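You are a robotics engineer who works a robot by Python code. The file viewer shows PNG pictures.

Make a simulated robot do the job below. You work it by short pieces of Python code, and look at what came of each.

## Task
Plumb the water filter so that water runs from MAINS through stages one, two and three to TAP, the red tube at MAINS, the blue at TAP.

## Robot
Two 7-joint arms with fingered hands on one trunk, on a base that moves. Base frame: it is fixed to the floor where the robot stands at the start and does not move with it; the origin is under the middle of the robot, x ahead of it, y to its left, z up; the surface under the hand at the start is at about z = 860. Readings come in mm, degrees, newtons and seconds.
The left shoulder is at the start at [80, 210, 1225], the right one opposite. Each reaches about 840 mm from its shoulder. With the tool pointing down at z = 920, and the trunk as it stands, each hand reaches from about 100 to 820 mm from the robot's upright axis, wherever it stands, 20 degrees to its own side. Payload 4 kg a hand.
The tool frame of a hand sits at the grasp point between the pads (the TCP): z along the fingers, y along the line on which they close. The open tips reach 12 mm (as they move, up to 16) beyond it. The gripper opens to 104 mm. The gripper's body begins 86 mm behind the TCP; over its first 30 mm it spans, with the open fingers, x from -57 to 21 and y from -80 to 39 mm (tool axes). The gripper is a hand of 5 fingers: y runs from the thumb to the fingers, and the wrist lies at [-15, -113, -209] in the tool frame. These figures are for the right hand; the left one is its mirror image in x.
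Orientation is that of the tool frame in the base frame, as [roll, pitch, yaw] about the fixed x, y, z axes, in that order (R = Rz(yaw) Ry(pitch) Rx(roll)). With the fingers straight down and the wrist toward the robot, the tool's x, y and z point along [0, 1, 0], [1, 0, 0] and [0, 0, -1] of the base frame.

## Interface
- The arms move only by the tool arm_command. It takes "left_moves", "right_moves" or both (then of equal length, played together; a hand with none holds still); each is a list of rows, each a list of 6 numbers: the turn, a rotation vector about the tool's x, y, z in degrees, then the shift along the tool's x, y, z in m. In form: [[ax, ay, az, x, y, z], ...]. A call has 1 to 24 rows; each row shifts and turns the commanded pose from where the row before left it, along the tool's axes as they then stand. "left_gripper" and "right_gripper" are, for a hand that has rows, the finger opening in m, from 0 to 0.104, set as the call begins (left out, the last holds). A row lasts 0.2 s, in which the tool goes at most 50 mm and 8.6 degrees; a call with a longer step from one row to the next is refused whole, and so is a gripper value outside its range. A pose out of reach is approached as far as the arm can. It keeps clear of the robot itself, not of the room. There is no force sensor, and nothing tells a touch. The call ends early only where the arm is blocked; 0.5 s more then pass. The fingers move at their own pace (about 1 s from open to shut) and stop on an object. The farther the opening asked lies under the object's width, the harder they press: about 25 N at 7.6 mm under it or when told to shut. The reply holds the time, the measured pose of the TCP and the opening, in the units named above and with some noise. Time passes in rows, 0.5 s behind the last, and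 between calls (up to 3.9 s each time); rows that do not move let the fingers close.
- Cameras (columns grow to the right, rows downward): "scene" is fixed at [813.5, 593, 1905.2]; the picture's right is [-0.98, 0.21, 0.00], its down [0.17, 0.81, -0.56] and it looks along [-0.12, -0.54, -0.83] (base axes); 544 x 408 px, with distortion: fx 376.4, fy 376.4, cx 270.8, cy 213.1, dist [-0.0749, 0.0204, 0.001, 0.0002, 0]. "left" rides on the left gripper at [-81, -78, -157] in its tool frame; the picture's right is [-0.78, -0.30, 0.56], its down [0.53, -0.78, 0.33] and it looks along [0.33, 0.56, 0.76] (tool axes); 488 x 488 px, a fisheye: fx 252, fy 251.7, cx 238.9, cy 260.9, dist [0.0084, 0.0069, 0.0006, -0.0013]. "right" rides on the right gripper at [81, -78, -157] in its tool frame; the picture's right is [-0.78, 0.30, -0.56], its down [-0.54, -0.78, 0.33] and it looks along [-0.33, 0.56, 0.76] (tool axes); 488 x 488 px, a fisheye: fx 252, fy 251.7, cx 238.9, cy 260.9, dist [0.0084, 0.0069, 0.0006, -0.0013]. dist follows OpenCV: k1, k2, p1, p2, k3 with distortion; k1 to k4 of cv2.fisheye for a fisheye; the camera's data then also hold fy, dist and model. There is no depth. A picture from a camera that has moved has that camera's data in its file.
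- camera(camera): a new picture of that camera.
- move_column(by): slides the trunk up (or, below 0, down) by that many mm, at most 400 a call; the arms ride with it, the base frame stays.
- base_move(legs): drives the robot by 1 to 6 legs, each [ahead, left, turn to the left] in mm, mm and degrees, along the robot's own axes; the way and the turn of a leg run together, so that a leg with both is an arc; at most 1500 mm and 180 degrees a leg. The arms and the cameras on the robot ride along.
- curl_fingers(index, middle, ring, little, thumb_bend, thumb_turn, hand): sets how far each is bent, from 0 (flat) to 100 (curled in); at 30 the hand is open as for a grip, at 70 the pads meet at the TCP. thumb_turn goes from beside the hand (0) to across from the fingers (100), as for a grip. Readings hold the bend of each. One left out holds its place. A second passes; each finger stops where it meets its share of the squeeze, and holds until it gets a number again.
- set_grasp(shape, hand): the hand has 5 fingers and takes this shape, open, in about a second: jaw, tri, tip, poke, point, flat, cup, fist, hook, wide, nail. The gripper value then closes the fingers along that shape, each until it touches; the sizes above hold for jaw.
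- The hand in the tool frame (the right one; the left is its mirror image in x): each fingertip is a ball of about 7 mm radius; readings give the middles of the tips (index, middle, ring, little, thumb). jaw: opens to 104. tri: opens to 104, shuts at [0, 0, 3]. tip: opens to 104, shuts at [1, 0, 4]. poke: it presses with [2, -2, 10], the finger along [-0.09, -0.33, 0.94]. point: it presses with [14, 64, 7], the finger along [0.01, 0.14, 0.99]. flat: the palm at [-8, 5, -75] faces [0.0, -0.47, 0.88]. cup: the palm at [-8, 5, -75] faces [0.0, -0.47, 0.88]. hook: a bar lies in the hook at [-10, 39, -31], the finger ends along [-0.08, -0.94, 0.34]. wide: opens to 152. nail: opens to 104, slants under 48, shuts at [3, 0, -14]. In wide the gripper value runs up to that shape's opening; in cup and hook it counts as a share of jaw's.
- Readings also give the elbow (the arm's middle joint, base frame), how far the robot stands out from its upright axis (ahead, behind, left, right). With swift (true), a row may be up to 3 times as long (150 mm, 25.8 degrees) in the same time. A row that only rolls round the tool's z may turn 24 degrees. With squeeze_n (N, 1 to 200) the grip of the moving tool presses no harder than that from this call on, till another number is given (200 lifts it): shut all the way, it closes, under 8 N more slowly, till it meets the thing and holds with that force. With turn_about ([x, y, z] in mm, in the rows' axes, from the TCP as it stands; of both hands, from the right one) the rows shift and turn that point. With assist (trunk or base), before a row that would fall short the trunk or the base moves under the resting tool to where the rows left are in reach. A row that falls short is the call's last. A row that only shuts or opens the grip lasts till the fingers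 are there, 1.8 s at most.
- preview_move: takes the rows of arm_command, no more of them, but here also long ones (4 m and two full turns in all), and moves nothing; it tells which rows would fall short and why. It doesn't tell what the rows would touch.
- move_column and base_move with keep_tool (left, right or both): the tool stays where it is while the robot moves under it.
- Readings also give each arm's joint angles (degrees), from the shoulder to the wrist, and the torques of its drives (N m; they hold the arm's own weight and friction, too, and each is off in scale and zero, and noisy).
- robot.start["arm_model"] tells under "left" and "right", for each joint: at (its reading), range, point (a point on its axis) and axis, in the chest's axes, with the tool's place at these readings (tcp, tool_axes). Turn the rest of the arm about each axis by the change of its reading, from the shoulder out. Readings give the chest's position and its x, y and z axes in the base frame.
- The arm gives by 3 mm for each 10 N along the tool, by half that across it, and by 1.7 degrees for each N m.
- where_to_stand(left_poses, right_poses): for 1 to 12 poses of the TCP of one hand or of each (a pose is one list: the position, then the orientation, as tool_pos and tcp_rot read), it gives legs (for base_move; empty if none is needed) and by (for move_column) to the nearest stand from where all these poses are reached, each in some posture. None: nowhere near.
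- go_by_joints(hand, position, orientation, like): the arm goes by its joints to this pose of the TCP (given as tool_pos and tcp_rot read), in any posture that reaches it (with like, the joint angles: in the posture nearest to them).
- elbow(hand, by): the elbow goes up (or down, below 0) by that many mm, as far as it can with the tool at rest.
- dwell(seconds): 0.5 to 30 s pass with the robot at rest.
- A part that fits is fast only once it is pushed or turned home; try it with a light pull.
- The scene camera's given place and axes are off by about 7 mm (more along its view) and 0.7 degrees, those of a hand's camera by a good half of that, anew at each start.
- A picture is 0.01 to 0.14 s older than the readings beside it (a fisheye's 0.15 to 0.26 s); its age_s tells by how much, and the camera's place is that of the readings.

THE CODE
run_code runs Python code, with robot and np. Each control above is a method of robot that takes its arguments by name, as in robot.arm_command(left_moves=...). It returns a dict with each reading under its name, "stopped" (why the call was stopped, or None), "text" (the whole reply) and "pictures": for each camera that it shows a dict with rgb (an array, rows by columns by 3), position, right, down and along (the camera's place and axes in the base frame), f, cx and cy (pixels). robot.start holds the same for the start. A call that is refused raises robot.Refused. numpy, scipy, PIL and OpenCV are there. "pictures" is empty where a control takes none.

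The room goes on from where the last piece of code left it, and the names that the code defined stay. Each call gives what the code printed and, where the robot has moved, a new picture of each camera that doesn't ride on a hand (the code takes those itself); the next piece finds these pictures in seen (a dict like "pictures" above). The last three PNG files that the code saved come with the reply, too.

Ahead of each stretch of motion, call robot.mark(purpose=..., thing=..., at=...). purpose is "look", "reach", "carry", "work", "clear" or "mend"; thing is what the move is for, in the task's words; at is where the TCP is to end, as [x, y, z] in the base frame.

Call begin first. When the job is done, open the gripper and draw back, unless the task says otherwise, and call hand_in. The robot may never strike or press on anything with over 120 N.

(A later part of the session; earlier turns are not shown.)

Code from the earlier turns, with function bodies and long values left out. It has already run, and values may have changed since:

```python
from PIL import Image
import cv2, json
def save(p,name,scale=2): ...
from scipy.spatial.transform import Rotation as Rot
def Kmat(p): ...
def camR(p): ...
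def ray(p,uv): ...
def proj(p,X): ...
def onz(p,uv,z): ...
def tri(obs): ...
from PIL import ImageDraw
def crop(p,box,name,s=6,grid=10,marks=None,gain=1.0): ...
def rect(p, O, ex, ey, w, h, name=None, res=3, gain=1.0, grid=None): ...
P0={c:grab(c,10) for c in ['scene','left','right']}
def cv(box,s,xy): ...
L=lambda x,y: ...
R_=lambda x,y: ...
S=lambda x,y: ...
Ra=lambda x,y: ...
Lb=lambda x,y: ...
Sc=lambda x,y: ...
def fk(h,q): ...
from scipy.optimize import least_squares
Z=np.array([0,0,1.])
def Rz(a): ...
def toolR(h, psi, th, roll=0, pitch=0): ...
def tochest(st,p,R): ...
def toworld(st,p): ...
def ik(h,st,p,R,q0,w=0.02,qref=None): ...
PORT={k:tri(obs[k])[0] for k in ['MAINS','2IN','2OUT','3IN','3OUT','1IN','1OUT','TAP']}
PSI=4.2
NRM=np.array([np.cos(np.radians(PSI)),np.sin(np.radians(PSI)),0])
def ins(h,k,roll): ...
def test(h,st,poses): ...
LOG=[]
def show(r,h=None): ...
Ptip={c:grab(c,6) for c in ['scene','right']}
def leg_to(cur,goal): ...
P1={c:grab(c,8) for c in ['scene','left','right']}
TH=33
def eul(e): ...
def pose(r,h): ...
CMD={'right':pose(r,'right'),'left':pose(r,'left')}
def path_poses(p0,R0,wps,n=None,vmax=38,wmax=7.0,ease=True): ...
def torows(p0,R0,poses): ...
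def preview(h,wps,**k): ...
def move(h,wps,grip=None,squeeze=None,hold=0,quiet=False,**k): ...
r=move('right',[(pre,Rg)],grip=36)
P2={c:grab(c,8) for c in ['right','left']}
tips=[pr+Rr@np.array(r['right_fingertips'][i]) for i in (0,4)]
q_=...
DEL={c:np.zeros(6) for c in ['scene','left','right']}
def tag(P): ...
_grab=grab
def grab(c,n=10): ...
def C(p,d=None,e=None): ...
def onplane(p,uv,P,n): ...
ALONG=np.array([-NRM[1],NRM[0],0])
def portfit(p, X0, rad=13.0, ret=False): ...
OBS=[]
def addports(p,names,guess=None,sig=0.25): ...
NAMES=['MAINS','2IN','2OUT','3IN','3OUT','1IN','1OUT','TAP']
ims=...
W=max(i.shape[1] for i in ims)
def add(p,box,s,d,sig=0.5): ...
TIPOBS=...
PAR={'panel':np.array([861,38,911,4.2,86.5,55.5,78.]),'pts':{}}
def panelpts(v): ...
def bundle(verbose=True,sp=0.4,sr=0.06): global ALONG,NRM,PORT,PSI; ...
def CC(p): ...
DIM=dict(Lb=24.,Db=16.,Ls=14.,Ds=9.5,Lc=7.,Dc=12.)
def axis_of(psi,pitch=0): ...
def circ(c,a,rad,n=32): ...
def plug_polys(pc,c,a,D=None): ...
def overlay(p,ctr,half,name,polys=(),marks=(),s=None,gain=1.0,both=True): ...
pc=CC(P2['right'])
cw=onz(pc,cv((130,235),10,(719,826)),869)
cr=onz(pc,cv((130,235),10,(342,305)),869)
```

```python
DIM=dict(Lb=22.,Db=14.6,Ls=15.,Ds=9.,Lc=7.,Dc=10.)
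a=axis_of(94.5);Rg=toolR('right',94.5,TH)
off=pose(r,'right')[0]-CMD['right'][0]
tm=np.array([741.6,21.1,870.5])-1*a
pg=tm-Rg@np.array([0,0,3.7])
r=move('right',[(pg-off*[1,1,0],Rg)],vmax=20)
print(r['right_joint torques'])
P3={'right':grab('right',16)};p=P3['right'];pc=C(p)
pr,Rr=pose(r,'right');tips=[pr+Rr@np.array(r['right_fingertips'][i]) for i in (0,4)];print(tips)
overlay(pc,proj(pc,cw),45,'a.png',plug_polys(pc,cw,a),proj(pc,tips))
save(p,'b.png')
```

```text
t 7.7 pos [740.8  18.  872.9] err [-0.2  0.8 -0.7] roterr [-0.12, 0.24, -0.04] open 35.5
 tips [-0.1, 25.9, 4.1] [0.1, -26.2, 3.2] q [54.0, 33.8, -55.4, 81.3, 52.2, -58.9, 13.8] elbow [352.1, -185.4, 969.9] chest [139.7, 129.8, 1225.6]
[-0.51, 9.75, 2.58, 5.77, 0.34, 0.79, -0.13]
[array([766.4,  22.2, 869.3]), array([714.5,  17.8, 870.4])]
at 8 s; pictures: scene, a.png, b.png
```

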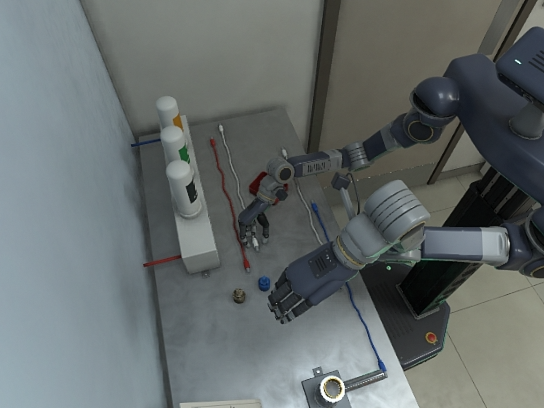

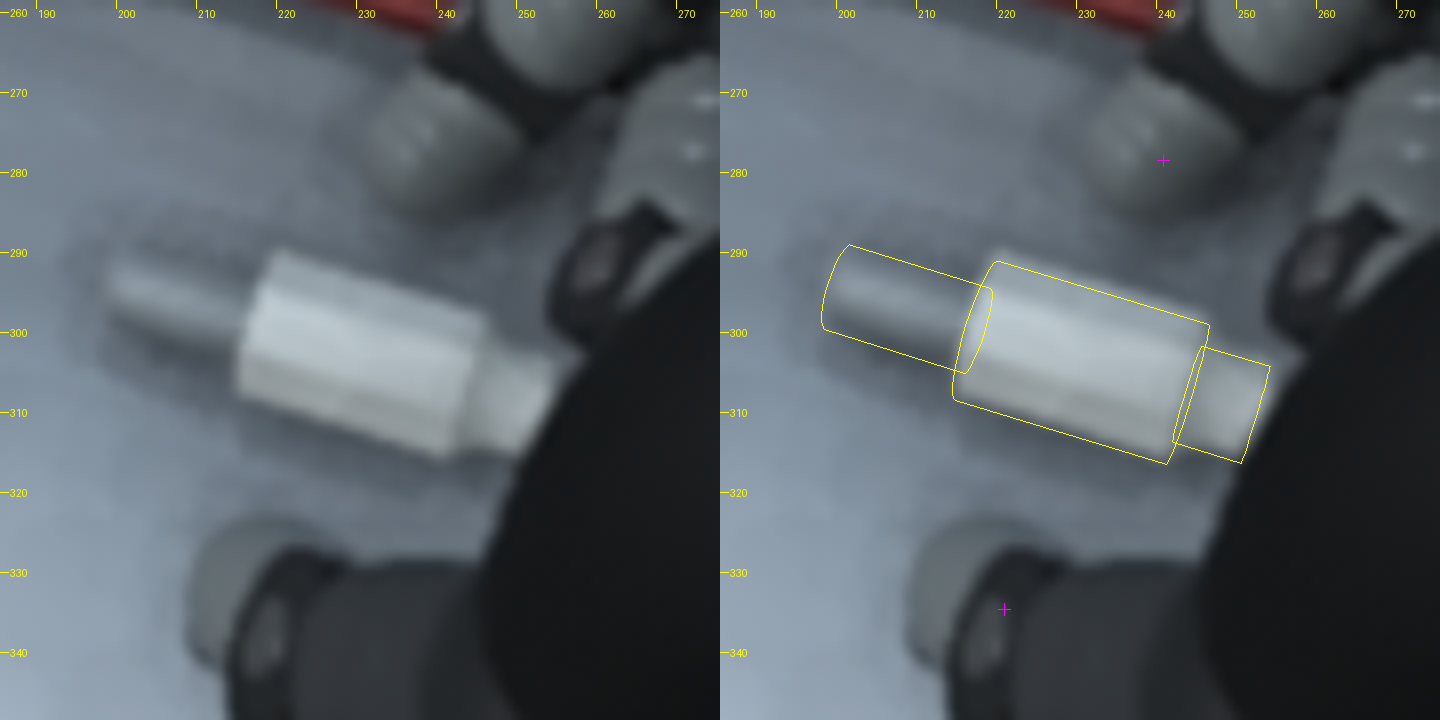

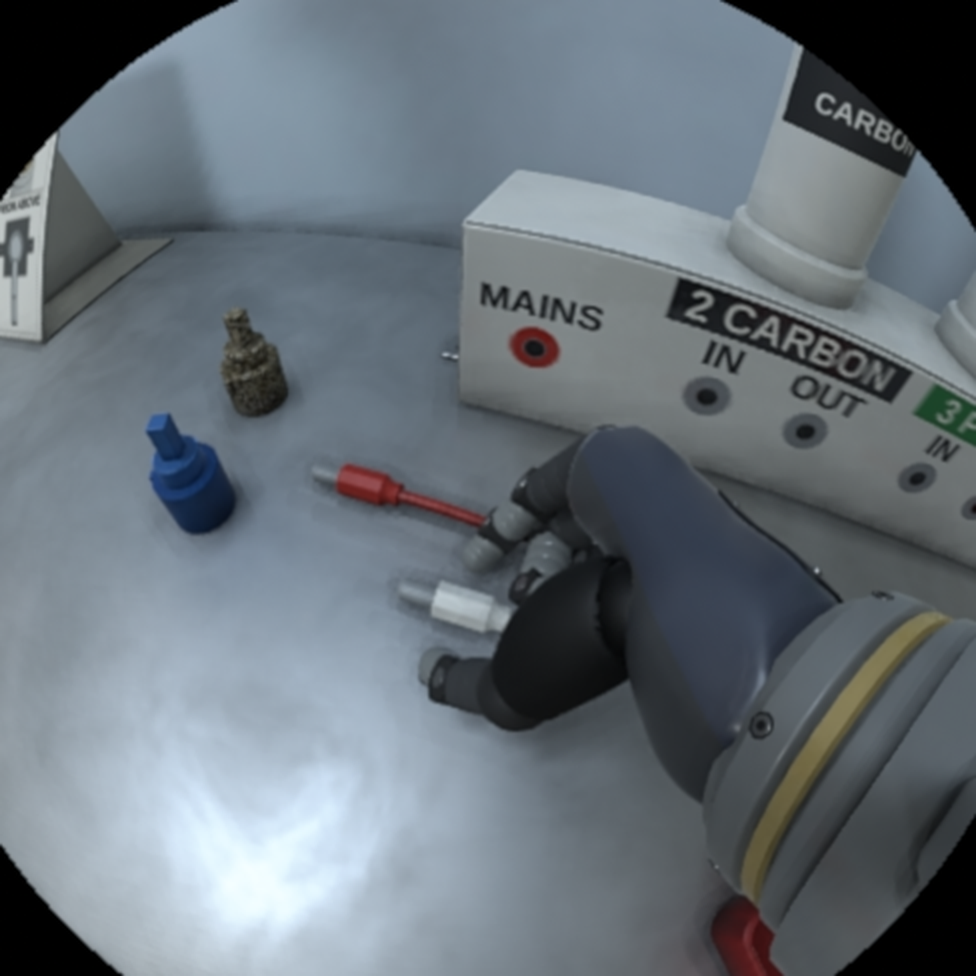

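```python
p=P3['right']
print(Rr.T@(p['position']-pr))
addports(p,['MAINS','2IN','2OUT','3IN'])
OBS.append((p,'w1L',np.array([230.4,302.7]),0.3))
add(p,(0,0),2,{'redL':(363,485),'cTLf':(463,221),'cTLb':(518,170),'cBLf':(460,402)},0.7)
bundle(2,sp=0.6,sr=0.1)
pc=CC(p)
Image.fromarray(rect(pc,PORT['MAINS']+ALONG*50+Z*70,-ALONG,-Z,300,135,res=5,gain=1.5)).save('a.png')
```

```text
[  82.1  -79.5 -156.8]
MAINS [266.73, 173.87] [-0.65, 0.31]
2IN [352.81, 198.18] [-1.29, 0.19]
2OUT [402.27, 215.63] [-1.3, 0.09]
3IN [458.14, 239.06] [-1.55, 0.04]
cost 44.498916254760374 n 125
scene [1.85, 0.11, -2.37, -0.22, -0.06, -0.16] [3.85, 3.69, 4.39, 0.18, 0.2, 0.24]
left [1.67, -1.6, 2.25, 0.14, 0.15, 0.24] [1.59, 1.65, 2.28, 0.17, 0.17, 0.14]
right [3.24, 0.76, -3.22, -0.15, 0.11, -0.09] [0.77, 0.92, 2.09, 0.14, 0.12, 0.12]
panel [861.36, 34.67, 909.76, 4.33, 86.85, 55.93, 78.81] [1.59, 0.94, 2.32, 0.16, 0.36, 0.25, 0.33]
cBLf [861.   73.2 860.2] [1.8 1.1 2.6]
cTLb [957.   81.  968.7] [1.9 1.1 2.2]
cTLf [859.7  73.3 968.6] [1.6 1.  2.2]
cTRb [1000.1 -494.7  968.7] [4.5 3.2 4.1]
cTRf [ 899.8 -495.1  973.6] [2.9 2.5 3.3]
pipeR [1079.8   51.5  910.2] [2.5 1.4 2.8]
redL [780.8  87.9 869.1] [1.5 1.1 2.6]
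redR [ 821.2 -441.9  870.6] [2.6 2.3 3.8]
w1L [741.1  21.  871.4] [1.5 0.9 2.7]
w1R [ 779.1 -507.7  874.6] [3.  2.7 4.4]
left [ 516.5   42.7 1425.8] [0.14, -0.08, -0.13, 0.01, -0.01, -0.0] rms 0.24 worst w1L 0.75
right [ 406.6 -258.1 1392.9] [-0.14, -0.21, -0.15, -0.04, 0.05, -0.06] rms 0.19 worst cBLf 0.61
right [ 580.3  -53.8 1391.8] [0.16, 0.25, 0.17, 0.04, -0.04, 0.03] rms 0.17 worst cTLb 0.48
left [ 637.8  261.8 1424.7] [-0.07, -0.05, 0.07, -0.01, 0.01, -0.04] rms 0.23 worst cBLf 0.65
right [ 665.6  -32.6 1101. ] [0.41, 0.24, -0.38, 0.06, 0.02, 0.01] rms 0.27 worst cBLf 0.76
scene [ 813.5  593.  1905.2] [-0.0, 0.0, 0.0, 0.0, -0.0, 0.0] rms 0.32 worst cBLf 0.78
right [ 663.6   -4.3 1049.5] [-0.47, -0.18, 0.41, -0.06, -0.02, 0.02] rms 0.24 worst cBLf 0.7
at 8 s; pictures: a.png
```

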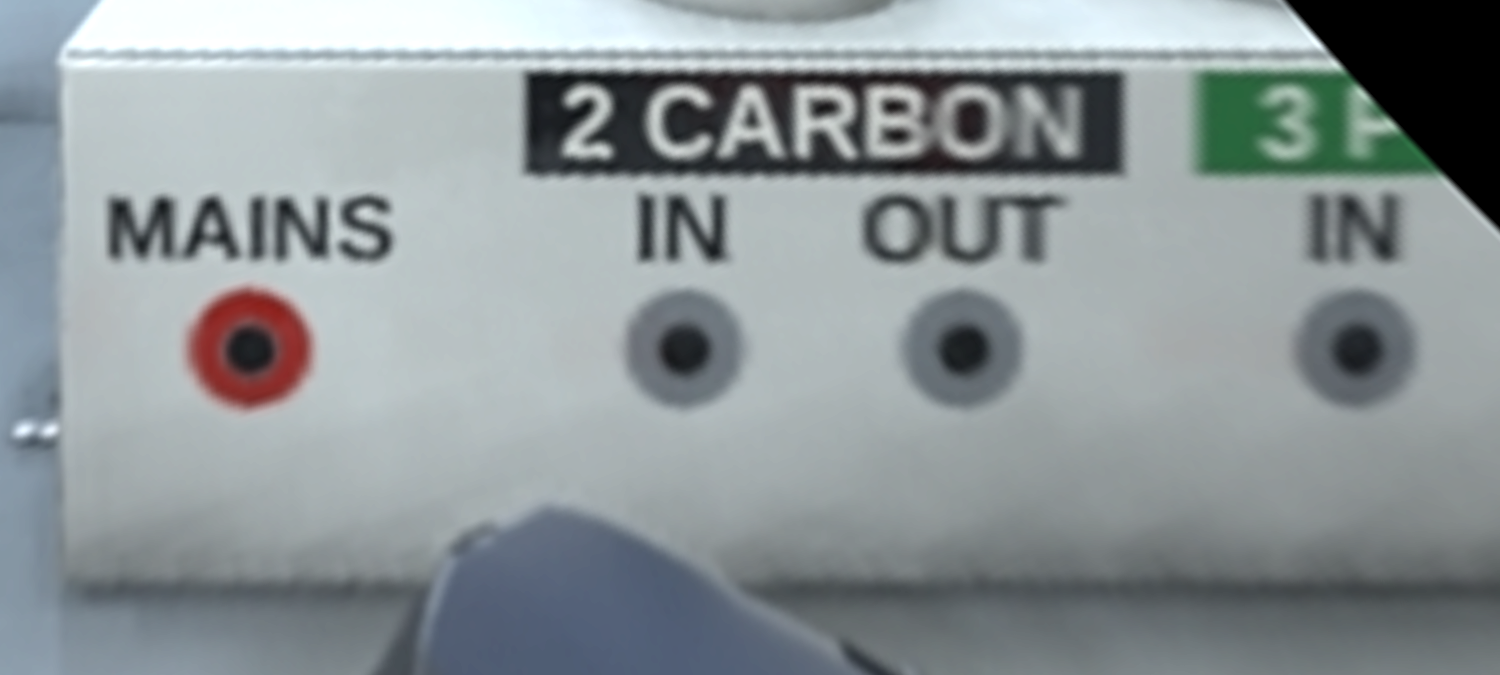

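```python
p0,R0=CMD['right']
r=move('right',[(p0+np.array([2.0,0.3,-3.4]),R0)],n=1)
print(r['right_joint torques'])
P4={'right':grab('right',16)};r4=r
r=move('right',[],grip=0,hold=1)
print(r['right_joint torques'],r['right_bend'])
P5={'right':grab('right',16)};r5=r
for nm,P_,r_ in (('a.png',P4,r4),('b.png',P5,r5)):
    pc=C(P_['right']);pr,Rr=pose(r_,'right');tips=[pr+Rr@np.array(r_['right_fingertips'][i]) for i in (0,4)];print(tips)
    cw=np.array([742.6,21.2,867.3])
    overlay(pc,(228,302),40,nm,plug_polys(pc,cw,a),proj(pc,tips))
```

```text
t 8.3 pos [741.2  18.6 871.2] err [-1.8  1.1  1. ] roterr [0.01, -0.17, -0.11] open 35.6
 tips [-0.1, 25.9, 4.1] [0.8, -25.9, 3.1] q [53.7, 33.9, -55.3, 80.8, 52.4, -58.5, 13.5] elbow [352.1, -185.4, 969.9] chest [137.5, 131.0, 1223.7]
[-0.97, 8.34, 2.03, 4.06, 0.08, 0.54, -0.23]
t 9.0 pos [741.7  18.7 871.5] err [-1.3  1.2  1.3] roterr [0.01, -0.17, -0.01] open 16.0
 tips [1.2, 16.1, 5.2] [2.0, -18.7, 4.3] q [53.7, 34.0, -55.3, 80.7, 52.5, -58.5, 13.6] elbow [354.8, -182.9, 969.8] chest [137.7, 131.0, 1223.6]
[-0.56, 8.23, 1.35, 4.04, -0.06, 0.39, -0.27] [62.0, 93.0, 95.0, 96.0, 63.0, 100.0]
[array([766.9,  22.7, 867.8]), array([715.2,  19. , 869. ])]
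[array([757.5,  23.8, 867.8]), array([722.8,  21.2, 868.9])]
at 9 s; pictures: scene, a.png, b.png
```

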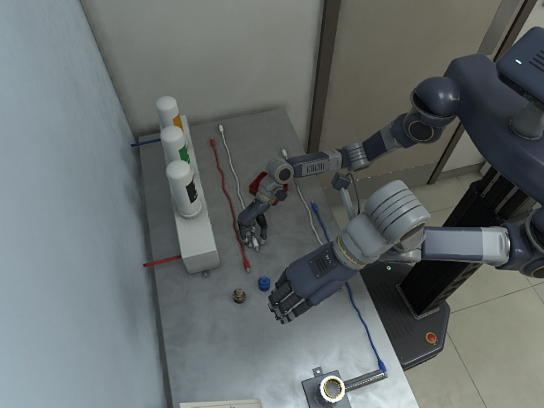

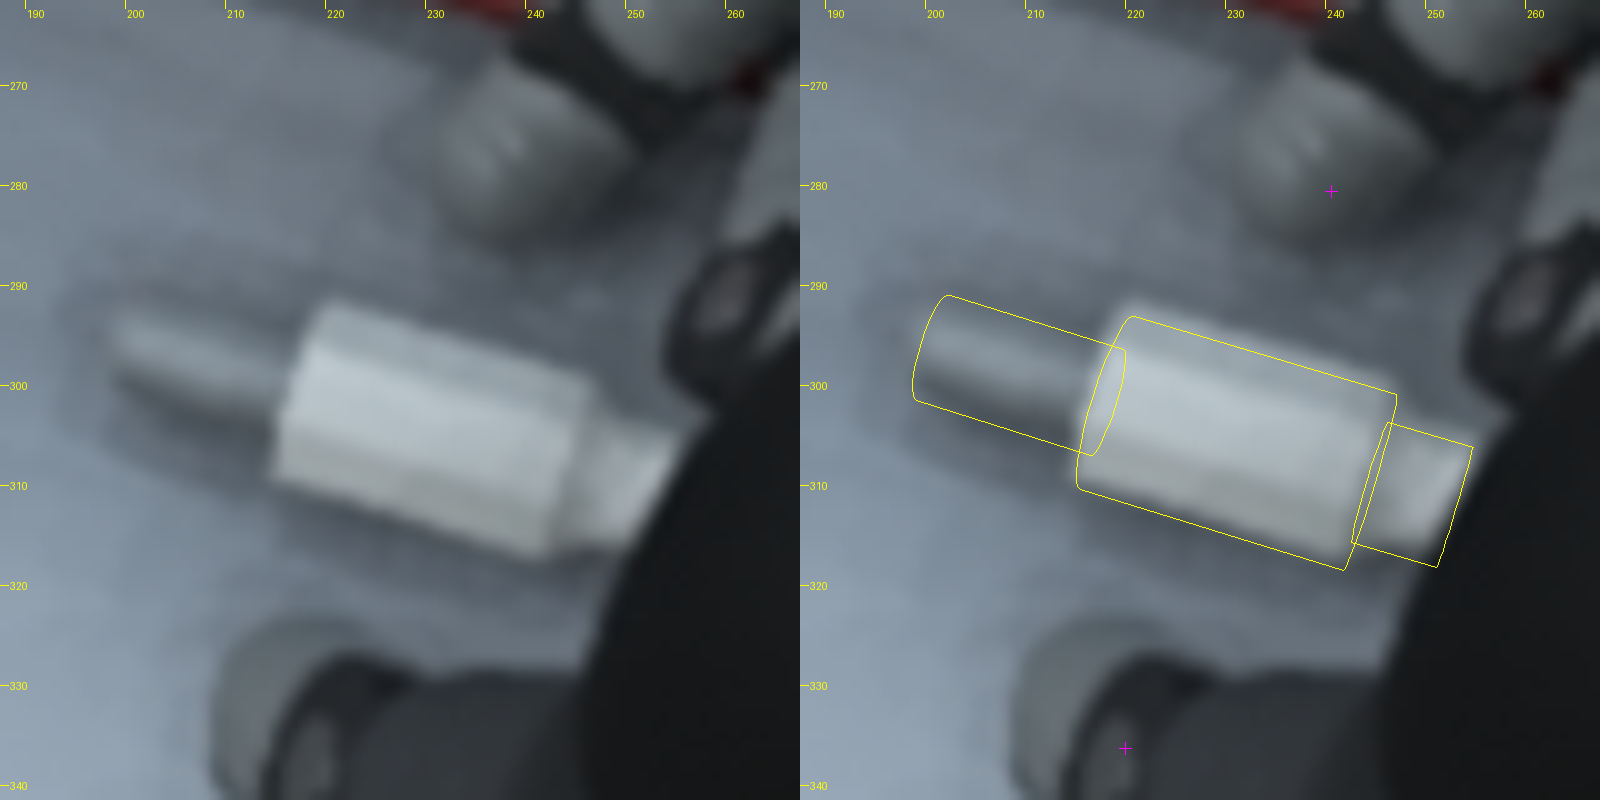

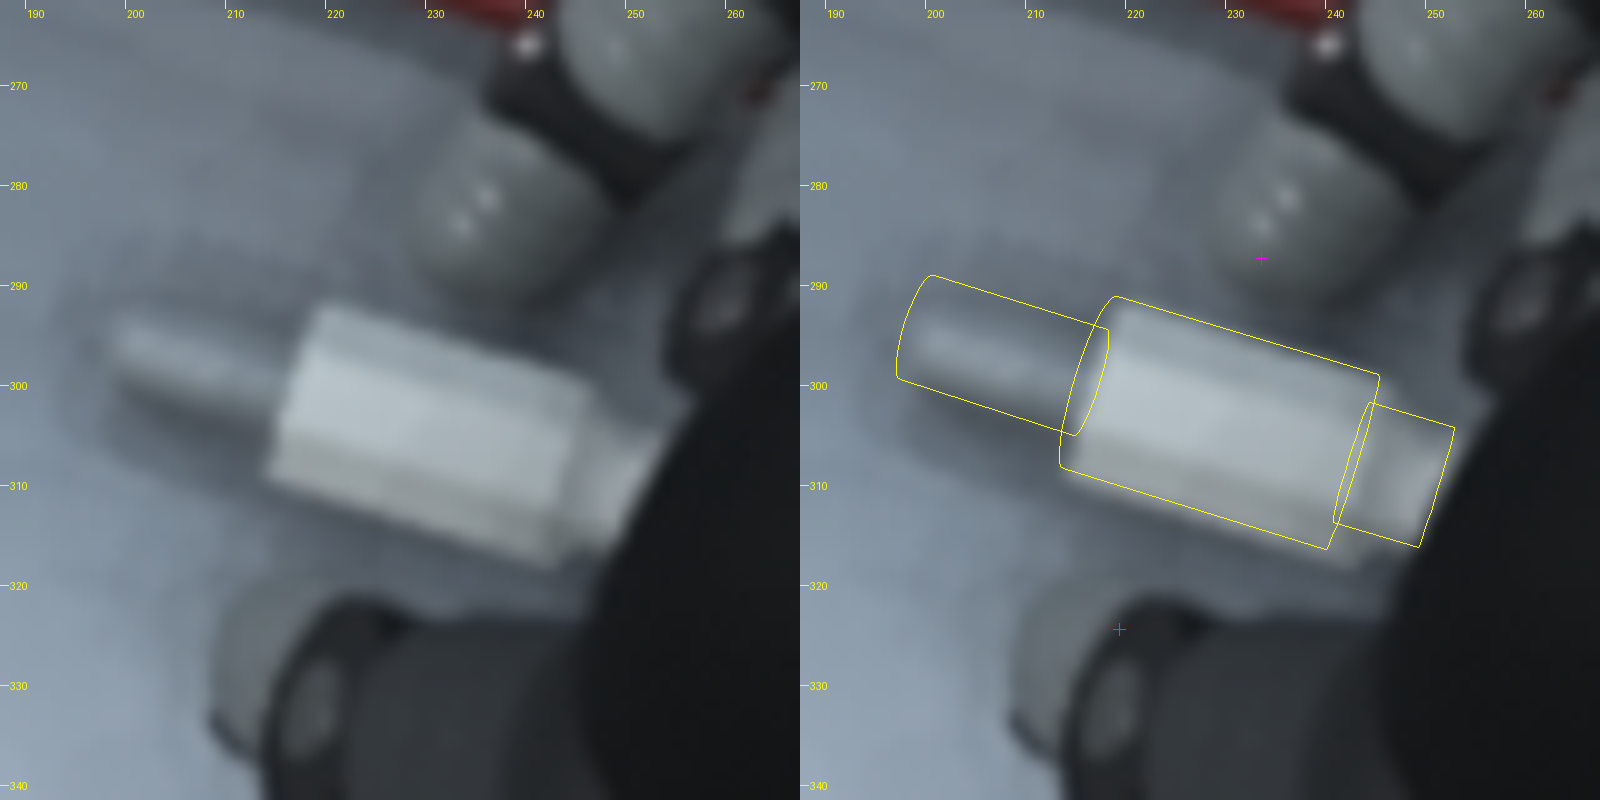

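```python
P5={'right':grab('right',16)}
print(robot.preview_move(right_moves=[[0,0,0,0,0,0]])['text'])
pc=C(P5['right']);print(pc['position'],P5['right']['age_s'])
overlay(pc,(228,302),40,'a.png',plug_polys(pc,cw,a))
```

```text
every row is in reach
right fingertips at the last pose, as now bent (base frame): [[757.0, 23.0, 865.0], [740.0, -15.0, 904.0], [738.0, -33.0, 902.0], [738.0, -45.0, 901.0], [722.0, 21.0, 867.0]]
[ 663.    -8.8 1050.5] 0.175
at 9 s; pictures: scene, a.png
```

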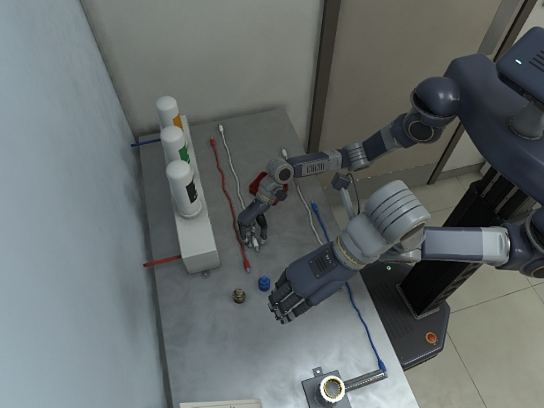

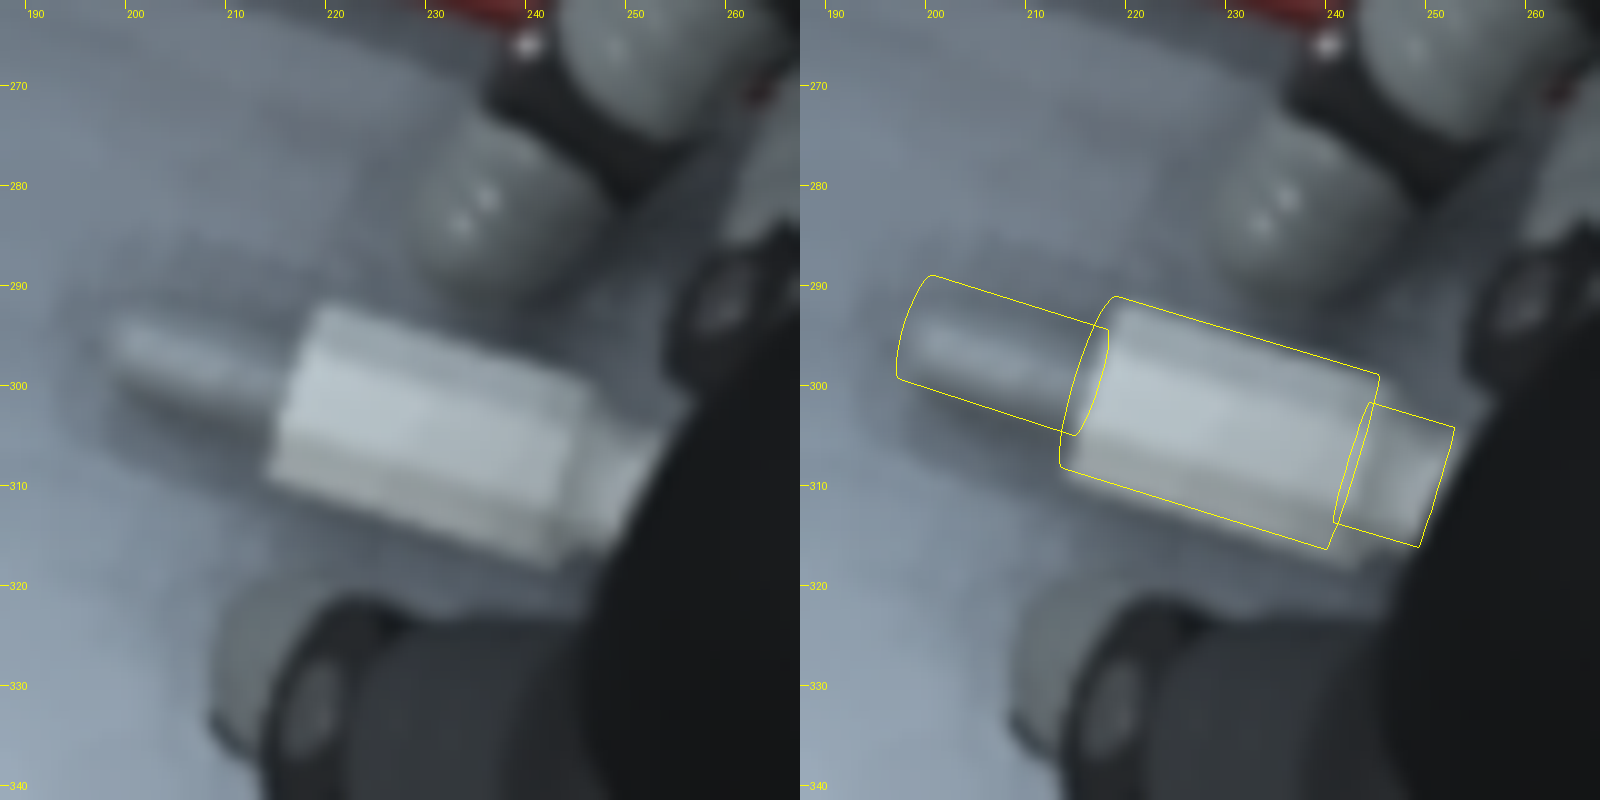

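```python
r=robot.dwell(seconds=0.6);show(r,'right');r5=r
P5={'right':grab('right',16)}
pc=C(P5['right']);pr,Rr=pose(r,'right');tips=[pr+Rr@np.array(r['right_fingertips'][i]) for i in (0,4)];print(tips)
overlay(pc,(228,302),40,'a.png',plug_polys(pc,cw,a),proj(pc,tips))
```

```text
stopped None
t 9.6
right_tool_pos [741.5, 18.8, 870.8]
right_tcp_rot [180.0, -33.0, 94.5]
right_opening 10.1
right_shape tip
right_bend [67.0, 94.0, 96.0, 97.0, 65.0, 100.0]
right_fingertips [[3.2, 9.7, 4.6], [-9.0, -3.9, -49.2], [-25.2, -7.0, -57.2], [-37.1, -8.4, -63.1], [1.9, -14.5, 3.1]]
right_joint angles [53.7, 34.0, -55.3, 80.7, 52.4, -58.5, 13.6]
right_joint torques [-0.32, 8.39, 1.83, 4.38, 0.03, 0.65, -0.24]
right_elbow [354.8, -182.9, 969.8]
trunk travel left (down, up) [-600.0, 240.0]
robot x, y, heading [136.1, 131.5, 9.8]
stands out [671.0, 270.0, 295.0, 408.0]
chest position [137.9, 131.0, 1223.6]
[array([750.8,  24.7, 868.7]), array([726.8,  20.9, 869.2])]
at 10 s; pictures: scene, a.png
```

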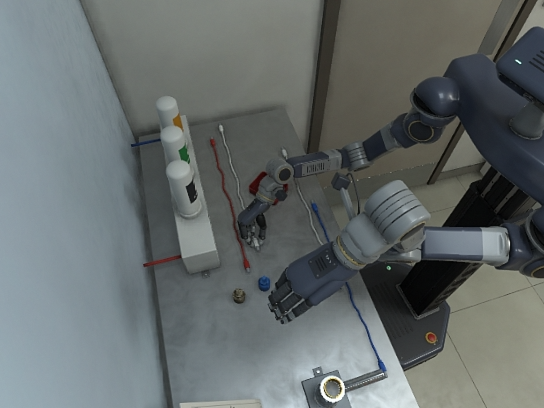

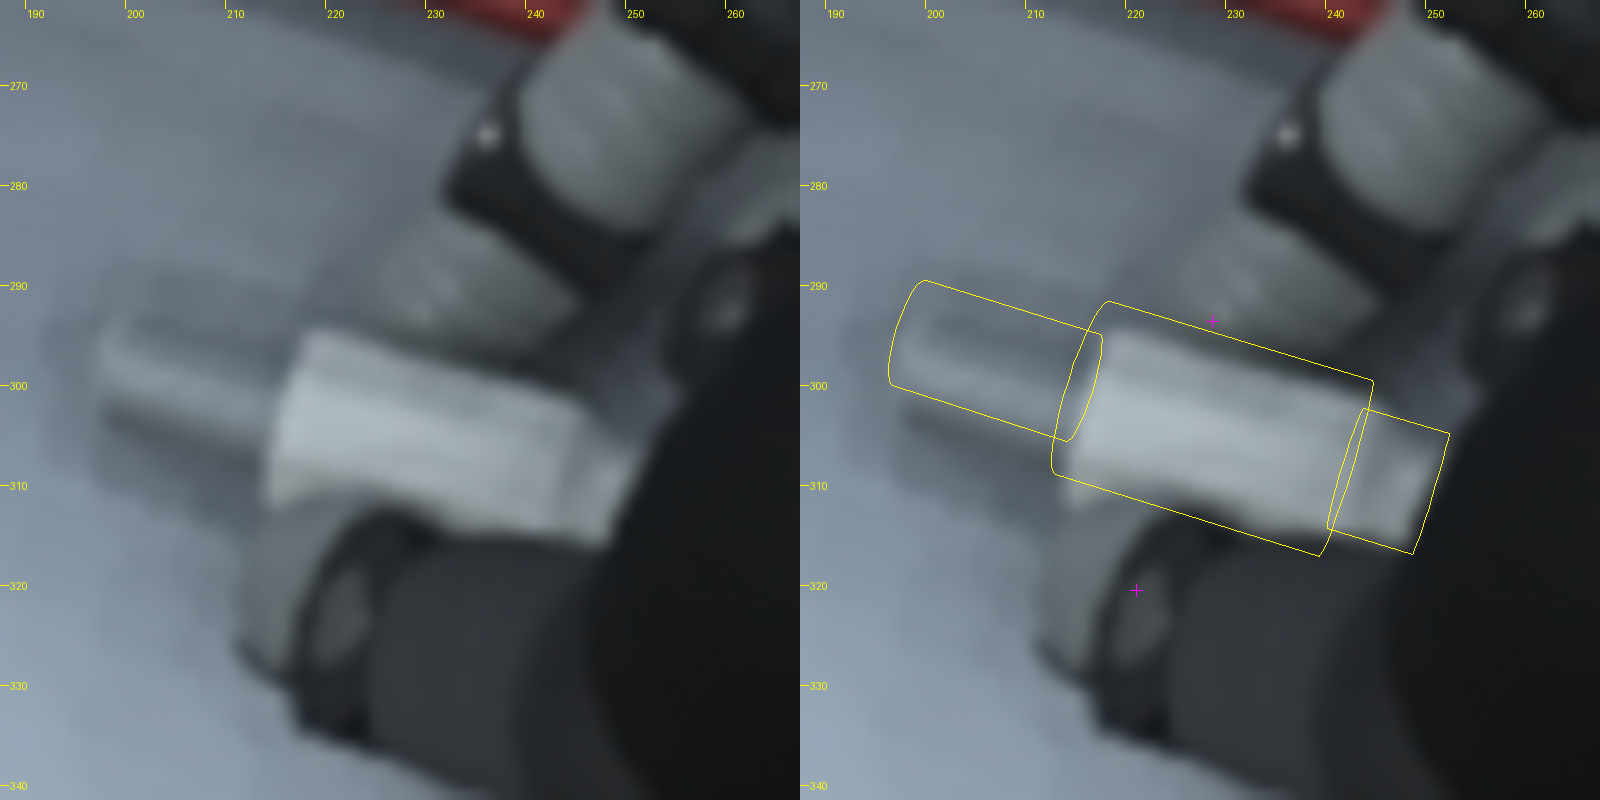

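```python
TAB=860.3
# camera in the tool frame (nominal), averaged over stops
def camtool(pairs,h):
    ts=[];Rs=[]
    for p,r_ in pairs:
        pr,Rr=pose(r_,h);ts.append(Rr.T@(p['position']-pr));Rs.append(Rr.T@camR(p))
    return np.mean(ts,0),Rot.from_matrix(Rs).mean().as_matrix(),np.array(ts)
t_,R_c,ts=camtool([(P0['right'],robot.start),(P1['right'],LOG[1]),(P2['right'],LOG[2]),(P3['right'],LOG[3]),(P4['right'],r4),(P5['right'],r5)],'right');print(ts,t_)
t2,R2,ts=camtool([(P0['left'],robot.start),(P1['left'],LOG[1]),(P2['left'],LOG[2])],'left');print(ts,t2)
CT={'right':(np.array([81,-78.3,-157.]),R_c),'left':(np.array([-81,-78.3,-157.]),R2)}
def intool(p):
    t,R=CT[p['cam']];q=dict(p);q['position']=t;q['right'],q['down'],q['along']=R.T;return C(q)
pt=intool(P5['right']);d=ray(pt,(229.9,307.05))
for y in (-1.4,-2.4,-3.4):
    c=pt['position']+d*(y-pt['position'][1])/d[1];print(c,pr+Rr@c)
c_t=pt['position']+d*(-2.4-pt['position'][1])/d[1]
Ri=toolR('right',PSI,TH,10)
a_t=np.array([np.cos(np.radians(TH)),0,np.sin(np.radians(TH))])
tip_t=c_t+26*a_t
pi_=PORT['2IN']-12*NRM-Ri@tip_t
p0,R0=CMD['right']
wps=[(p0+np.array([4,-4,35]),toolR('right',88,TH)),(np.array([785,-32,922]),toolR('right',40,TH,6)),(pi_,Ri)]
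preview('right',wps,vmax=25)
robot.mark(purpose='carry',thing='white tube end to stage 2 IN',at=(pi_+27*NRM).tolist())
r=move('right',wps,vmax=25,hold=1);r6=r
P6={c:grab(c,16) for c in ['right','scene','left']}
save(P6['right'],'a.png')
pc=C(P6['right']);pr,Rr=pose(r,'right')
pt=intool(P6['right'])
overlay(pc,(215,302),45,'b.png',plug_polys(pt,c_t,a_t),[proj(pc,PORT['2IN'])])
crop(P6['scene'],(180,170,290,290),'c.png',9,gain=1.4)
```

```text
[[  82.4  -79.9 -158. ]
 [  82.5  -78.9 -154.4]
 [  81.1  -79.  -156.3]
 [  82.1  -79.5 -156.8]
 [  83.   -77.2 -157.3]
 [  80.8  -77.8 -158.3]] [  82.   -78.7 -156.9]
[[ -79.7  -77.8 -156.9]
 [ -79.   -77.9 -156.2]
 [ -80.7  -78.2 -155.2]] [ -79.8  -78.  -156.1]
[-0.8 -1.4  3.9] [740.   20.2 867.1]
[ 0.2 -2.4  1.8] [739.   19.8 869.4]
[ 1.2 -3.4 -0.3] [738.   19.4 871.7]
16 rows
every row is in reach
right fingertips at the last pose, as now bent (base frame): [[833.0, -66.0, 906.0], [793.0, -61.0, 946.0], [775.0, -59.0, 945.0], [762.0, -59.0, 945.0], [829.0, -42.0, 911.0]]
t 13.2 pos [826.4 -55.6 910. ] err [-2.6  1.9 -0.7] roterr [-0.23, -0.05, -0.24] open 9.2
 tips [2.1, 9.9, 5.2] [1.9, -14.5, 3.1] q [22.2, 44.2, -39.9, 70.5, -9.9, -89.3, 121.2] elbow [440.4, -117.0, 998.7] chest [138.0, 131.9, 1224.7]
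at 15 s; pictures: scene, a.png, b.png, c.png
```

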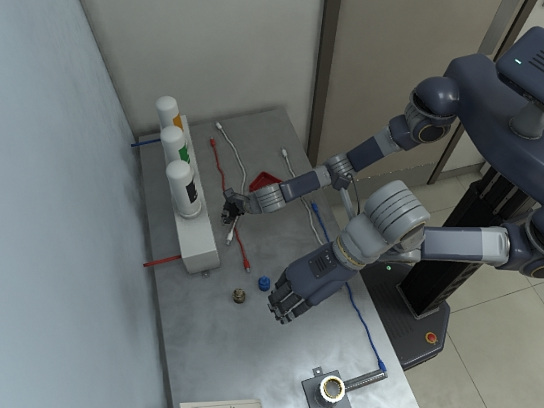

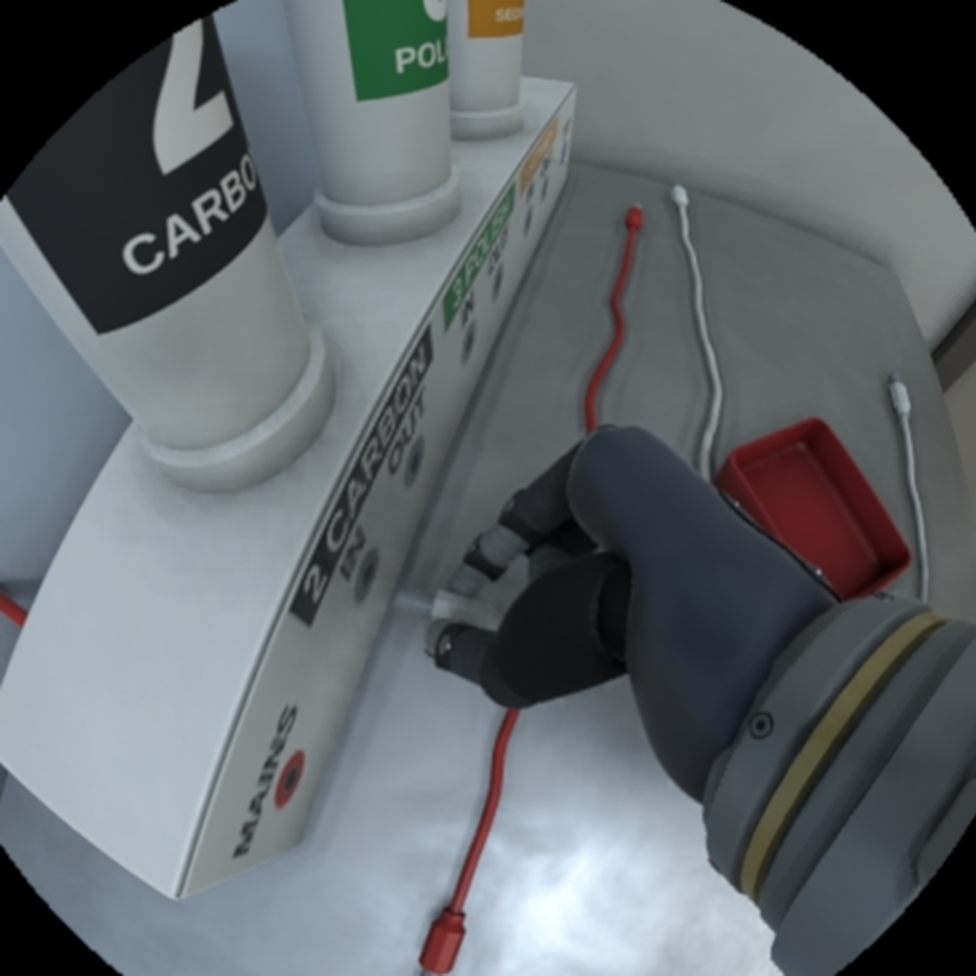

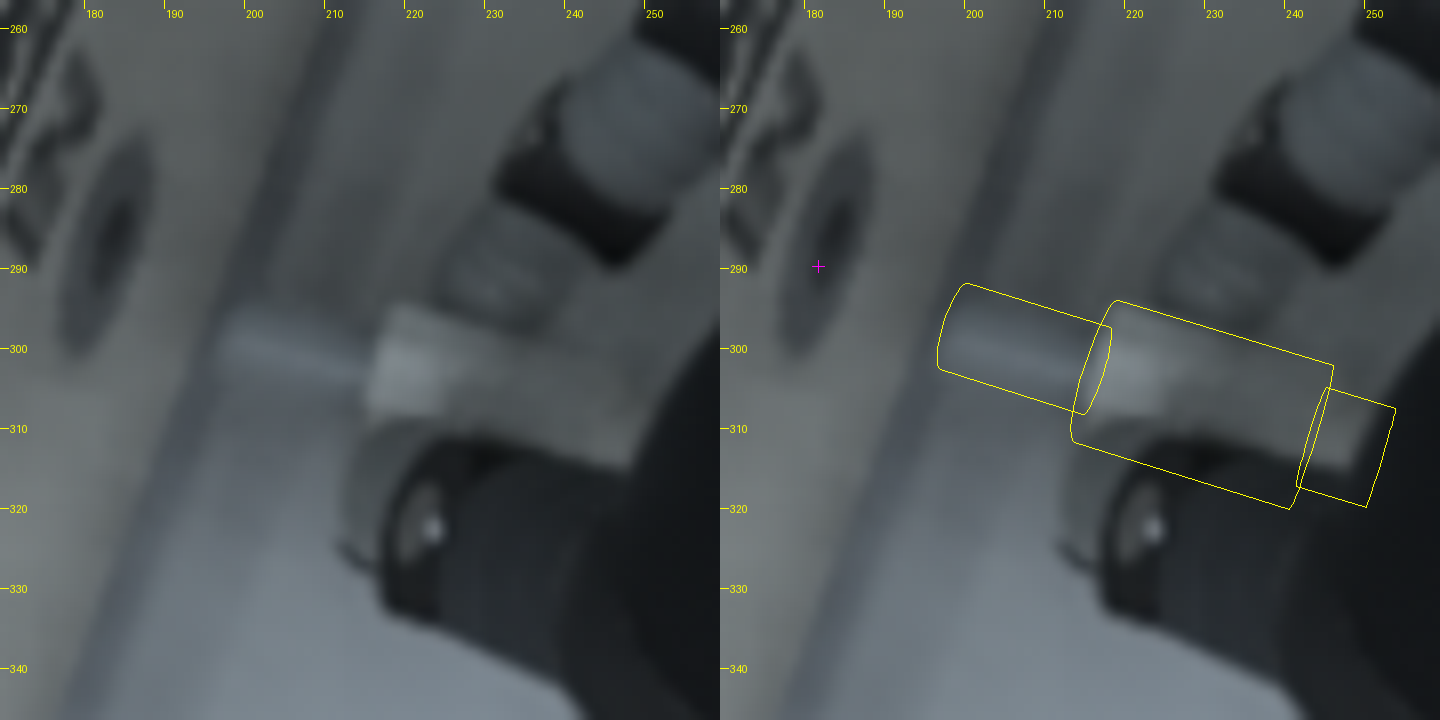

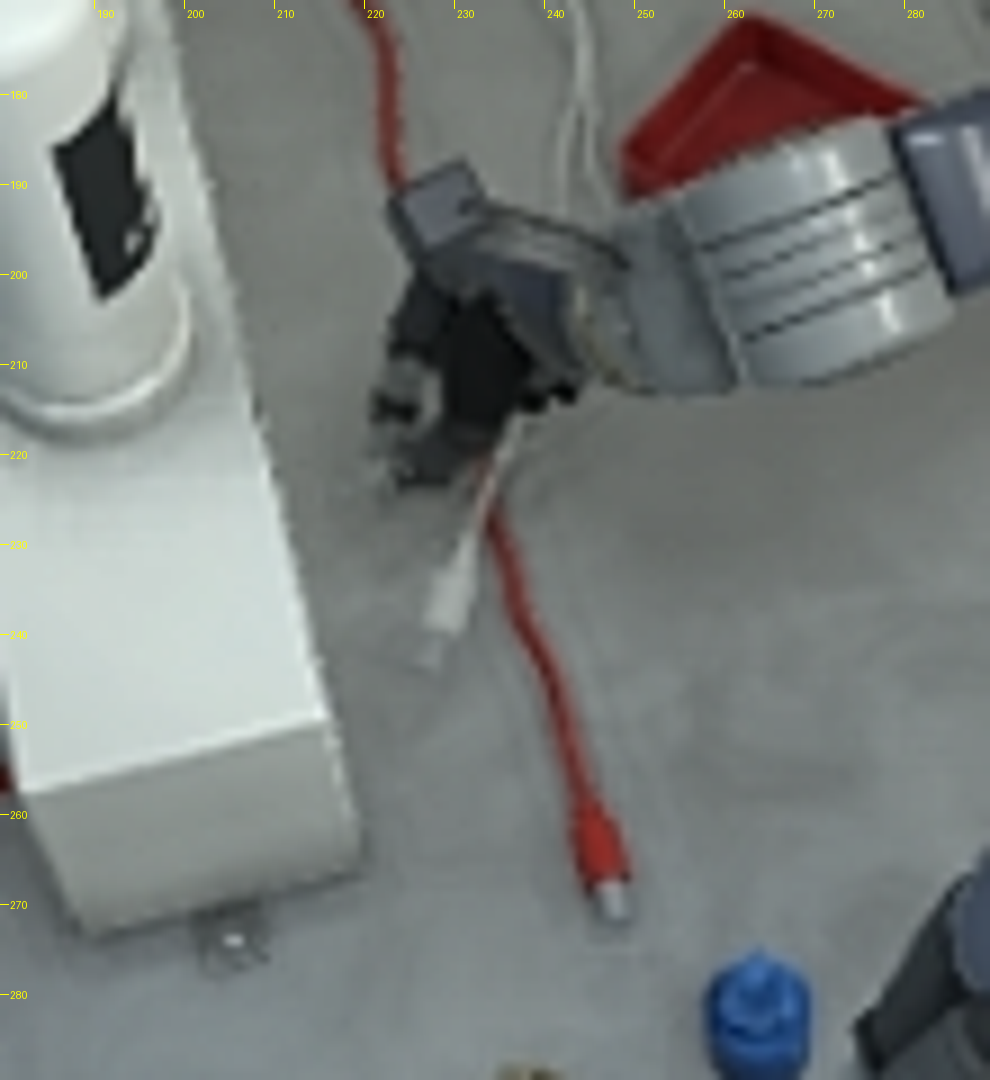

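```python
print(r6['text'])
P7={c:grab(c,10) for c in ['right','scene','left']}
save(P7['right'],'a.png')
print(robot.preview_move(right_moves=[[0,0,0,0,0,0]])['text'])
crop(P7['scene'],(170,110,300,290),'c.png',6,gain=1.4)
overlay(P6['right'],(222,302),30,'b.png',gain=2.0,both=False,s=14)
```

```text
t: 13.2
left_tool_pos: [700.0, 354.2, 1268.0]
left_tcp_rot: [180.0, -0.1, 99.8]
left_opening: 103.9
left_shape: jaw
left_bend: [30.0, 30.0, 30.0, 30.0, 30.0, 97.0]
left_fingertips: [[-6.2, 57.9, 3.0], [11.3, 59.7, 3.9], [27.8, 59.2, -0.1], [43.2, 57.4, -19.3], [-0.4, -59.6, 1.7]]
left_joint angles: [-24.9, 91.6, 22.8, 67.3, -36.8, -113.4, -10.8]
left_joint torques: [-0.19, 18.65, -2.85, 1.31, 0.19, 1.31, 0.06]
left_elbow: [465.7, 267.1, 1215.8]
right_tool_pos: [826.4, -55.6, 910.0]
right_tcp_rot: [-168.4, -32.5, -2.2]
right_opening: 9.2
right_shape: tip
right_bend: [67.0, 100.0, 100.0, 100.0, 65.0, 100.0]
right_fingertips: [[2.1, 9.9, 5.2], [-8.9, -2.2, -58.8], [-24.9, -3.6, -65.5], [-37.9, -5.0, -69.3], [1.9, -14.5, 3.1]]
right_joint angles: [22.2, 44.2, -39.9, 70.5, -9.9, -89.3, 121.2]
right_joint torques: [-0.31, 12.55, 1.12, 5.11, -0.87, 0.23, -0.09]
right_elbow: [440.4, -117.0, 998.7]
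right joints allow a turn about the tool's z of: [90.0, -360.0]
trunk travel left (down, up): [-600.0, 240.0]
robot x, y, heading: [136.1, 131.5, 9.8]
stands out: [672.0, 270.0, 295.0, 365.0]
chest position: [138.0, 131.9, 1224.7]
chest axes: [[0.9853, 0.1708, -0.0034], [-0.1708, 0.9853, 0.0007], [0.0035, -0.0001, 1.0]]
every row is in reach
right fingertips at the last pose, as now bent (base frame): [[832.0, -60.0, 908.0], [790.0, -64.0, 952.0], [772.0, -63.0, 950.0], [759.0, -62.0, 948.0], [829.0, -49.0, 910.0]]
at 15 s; pictures: scene, a.png, c.png, b.png
```

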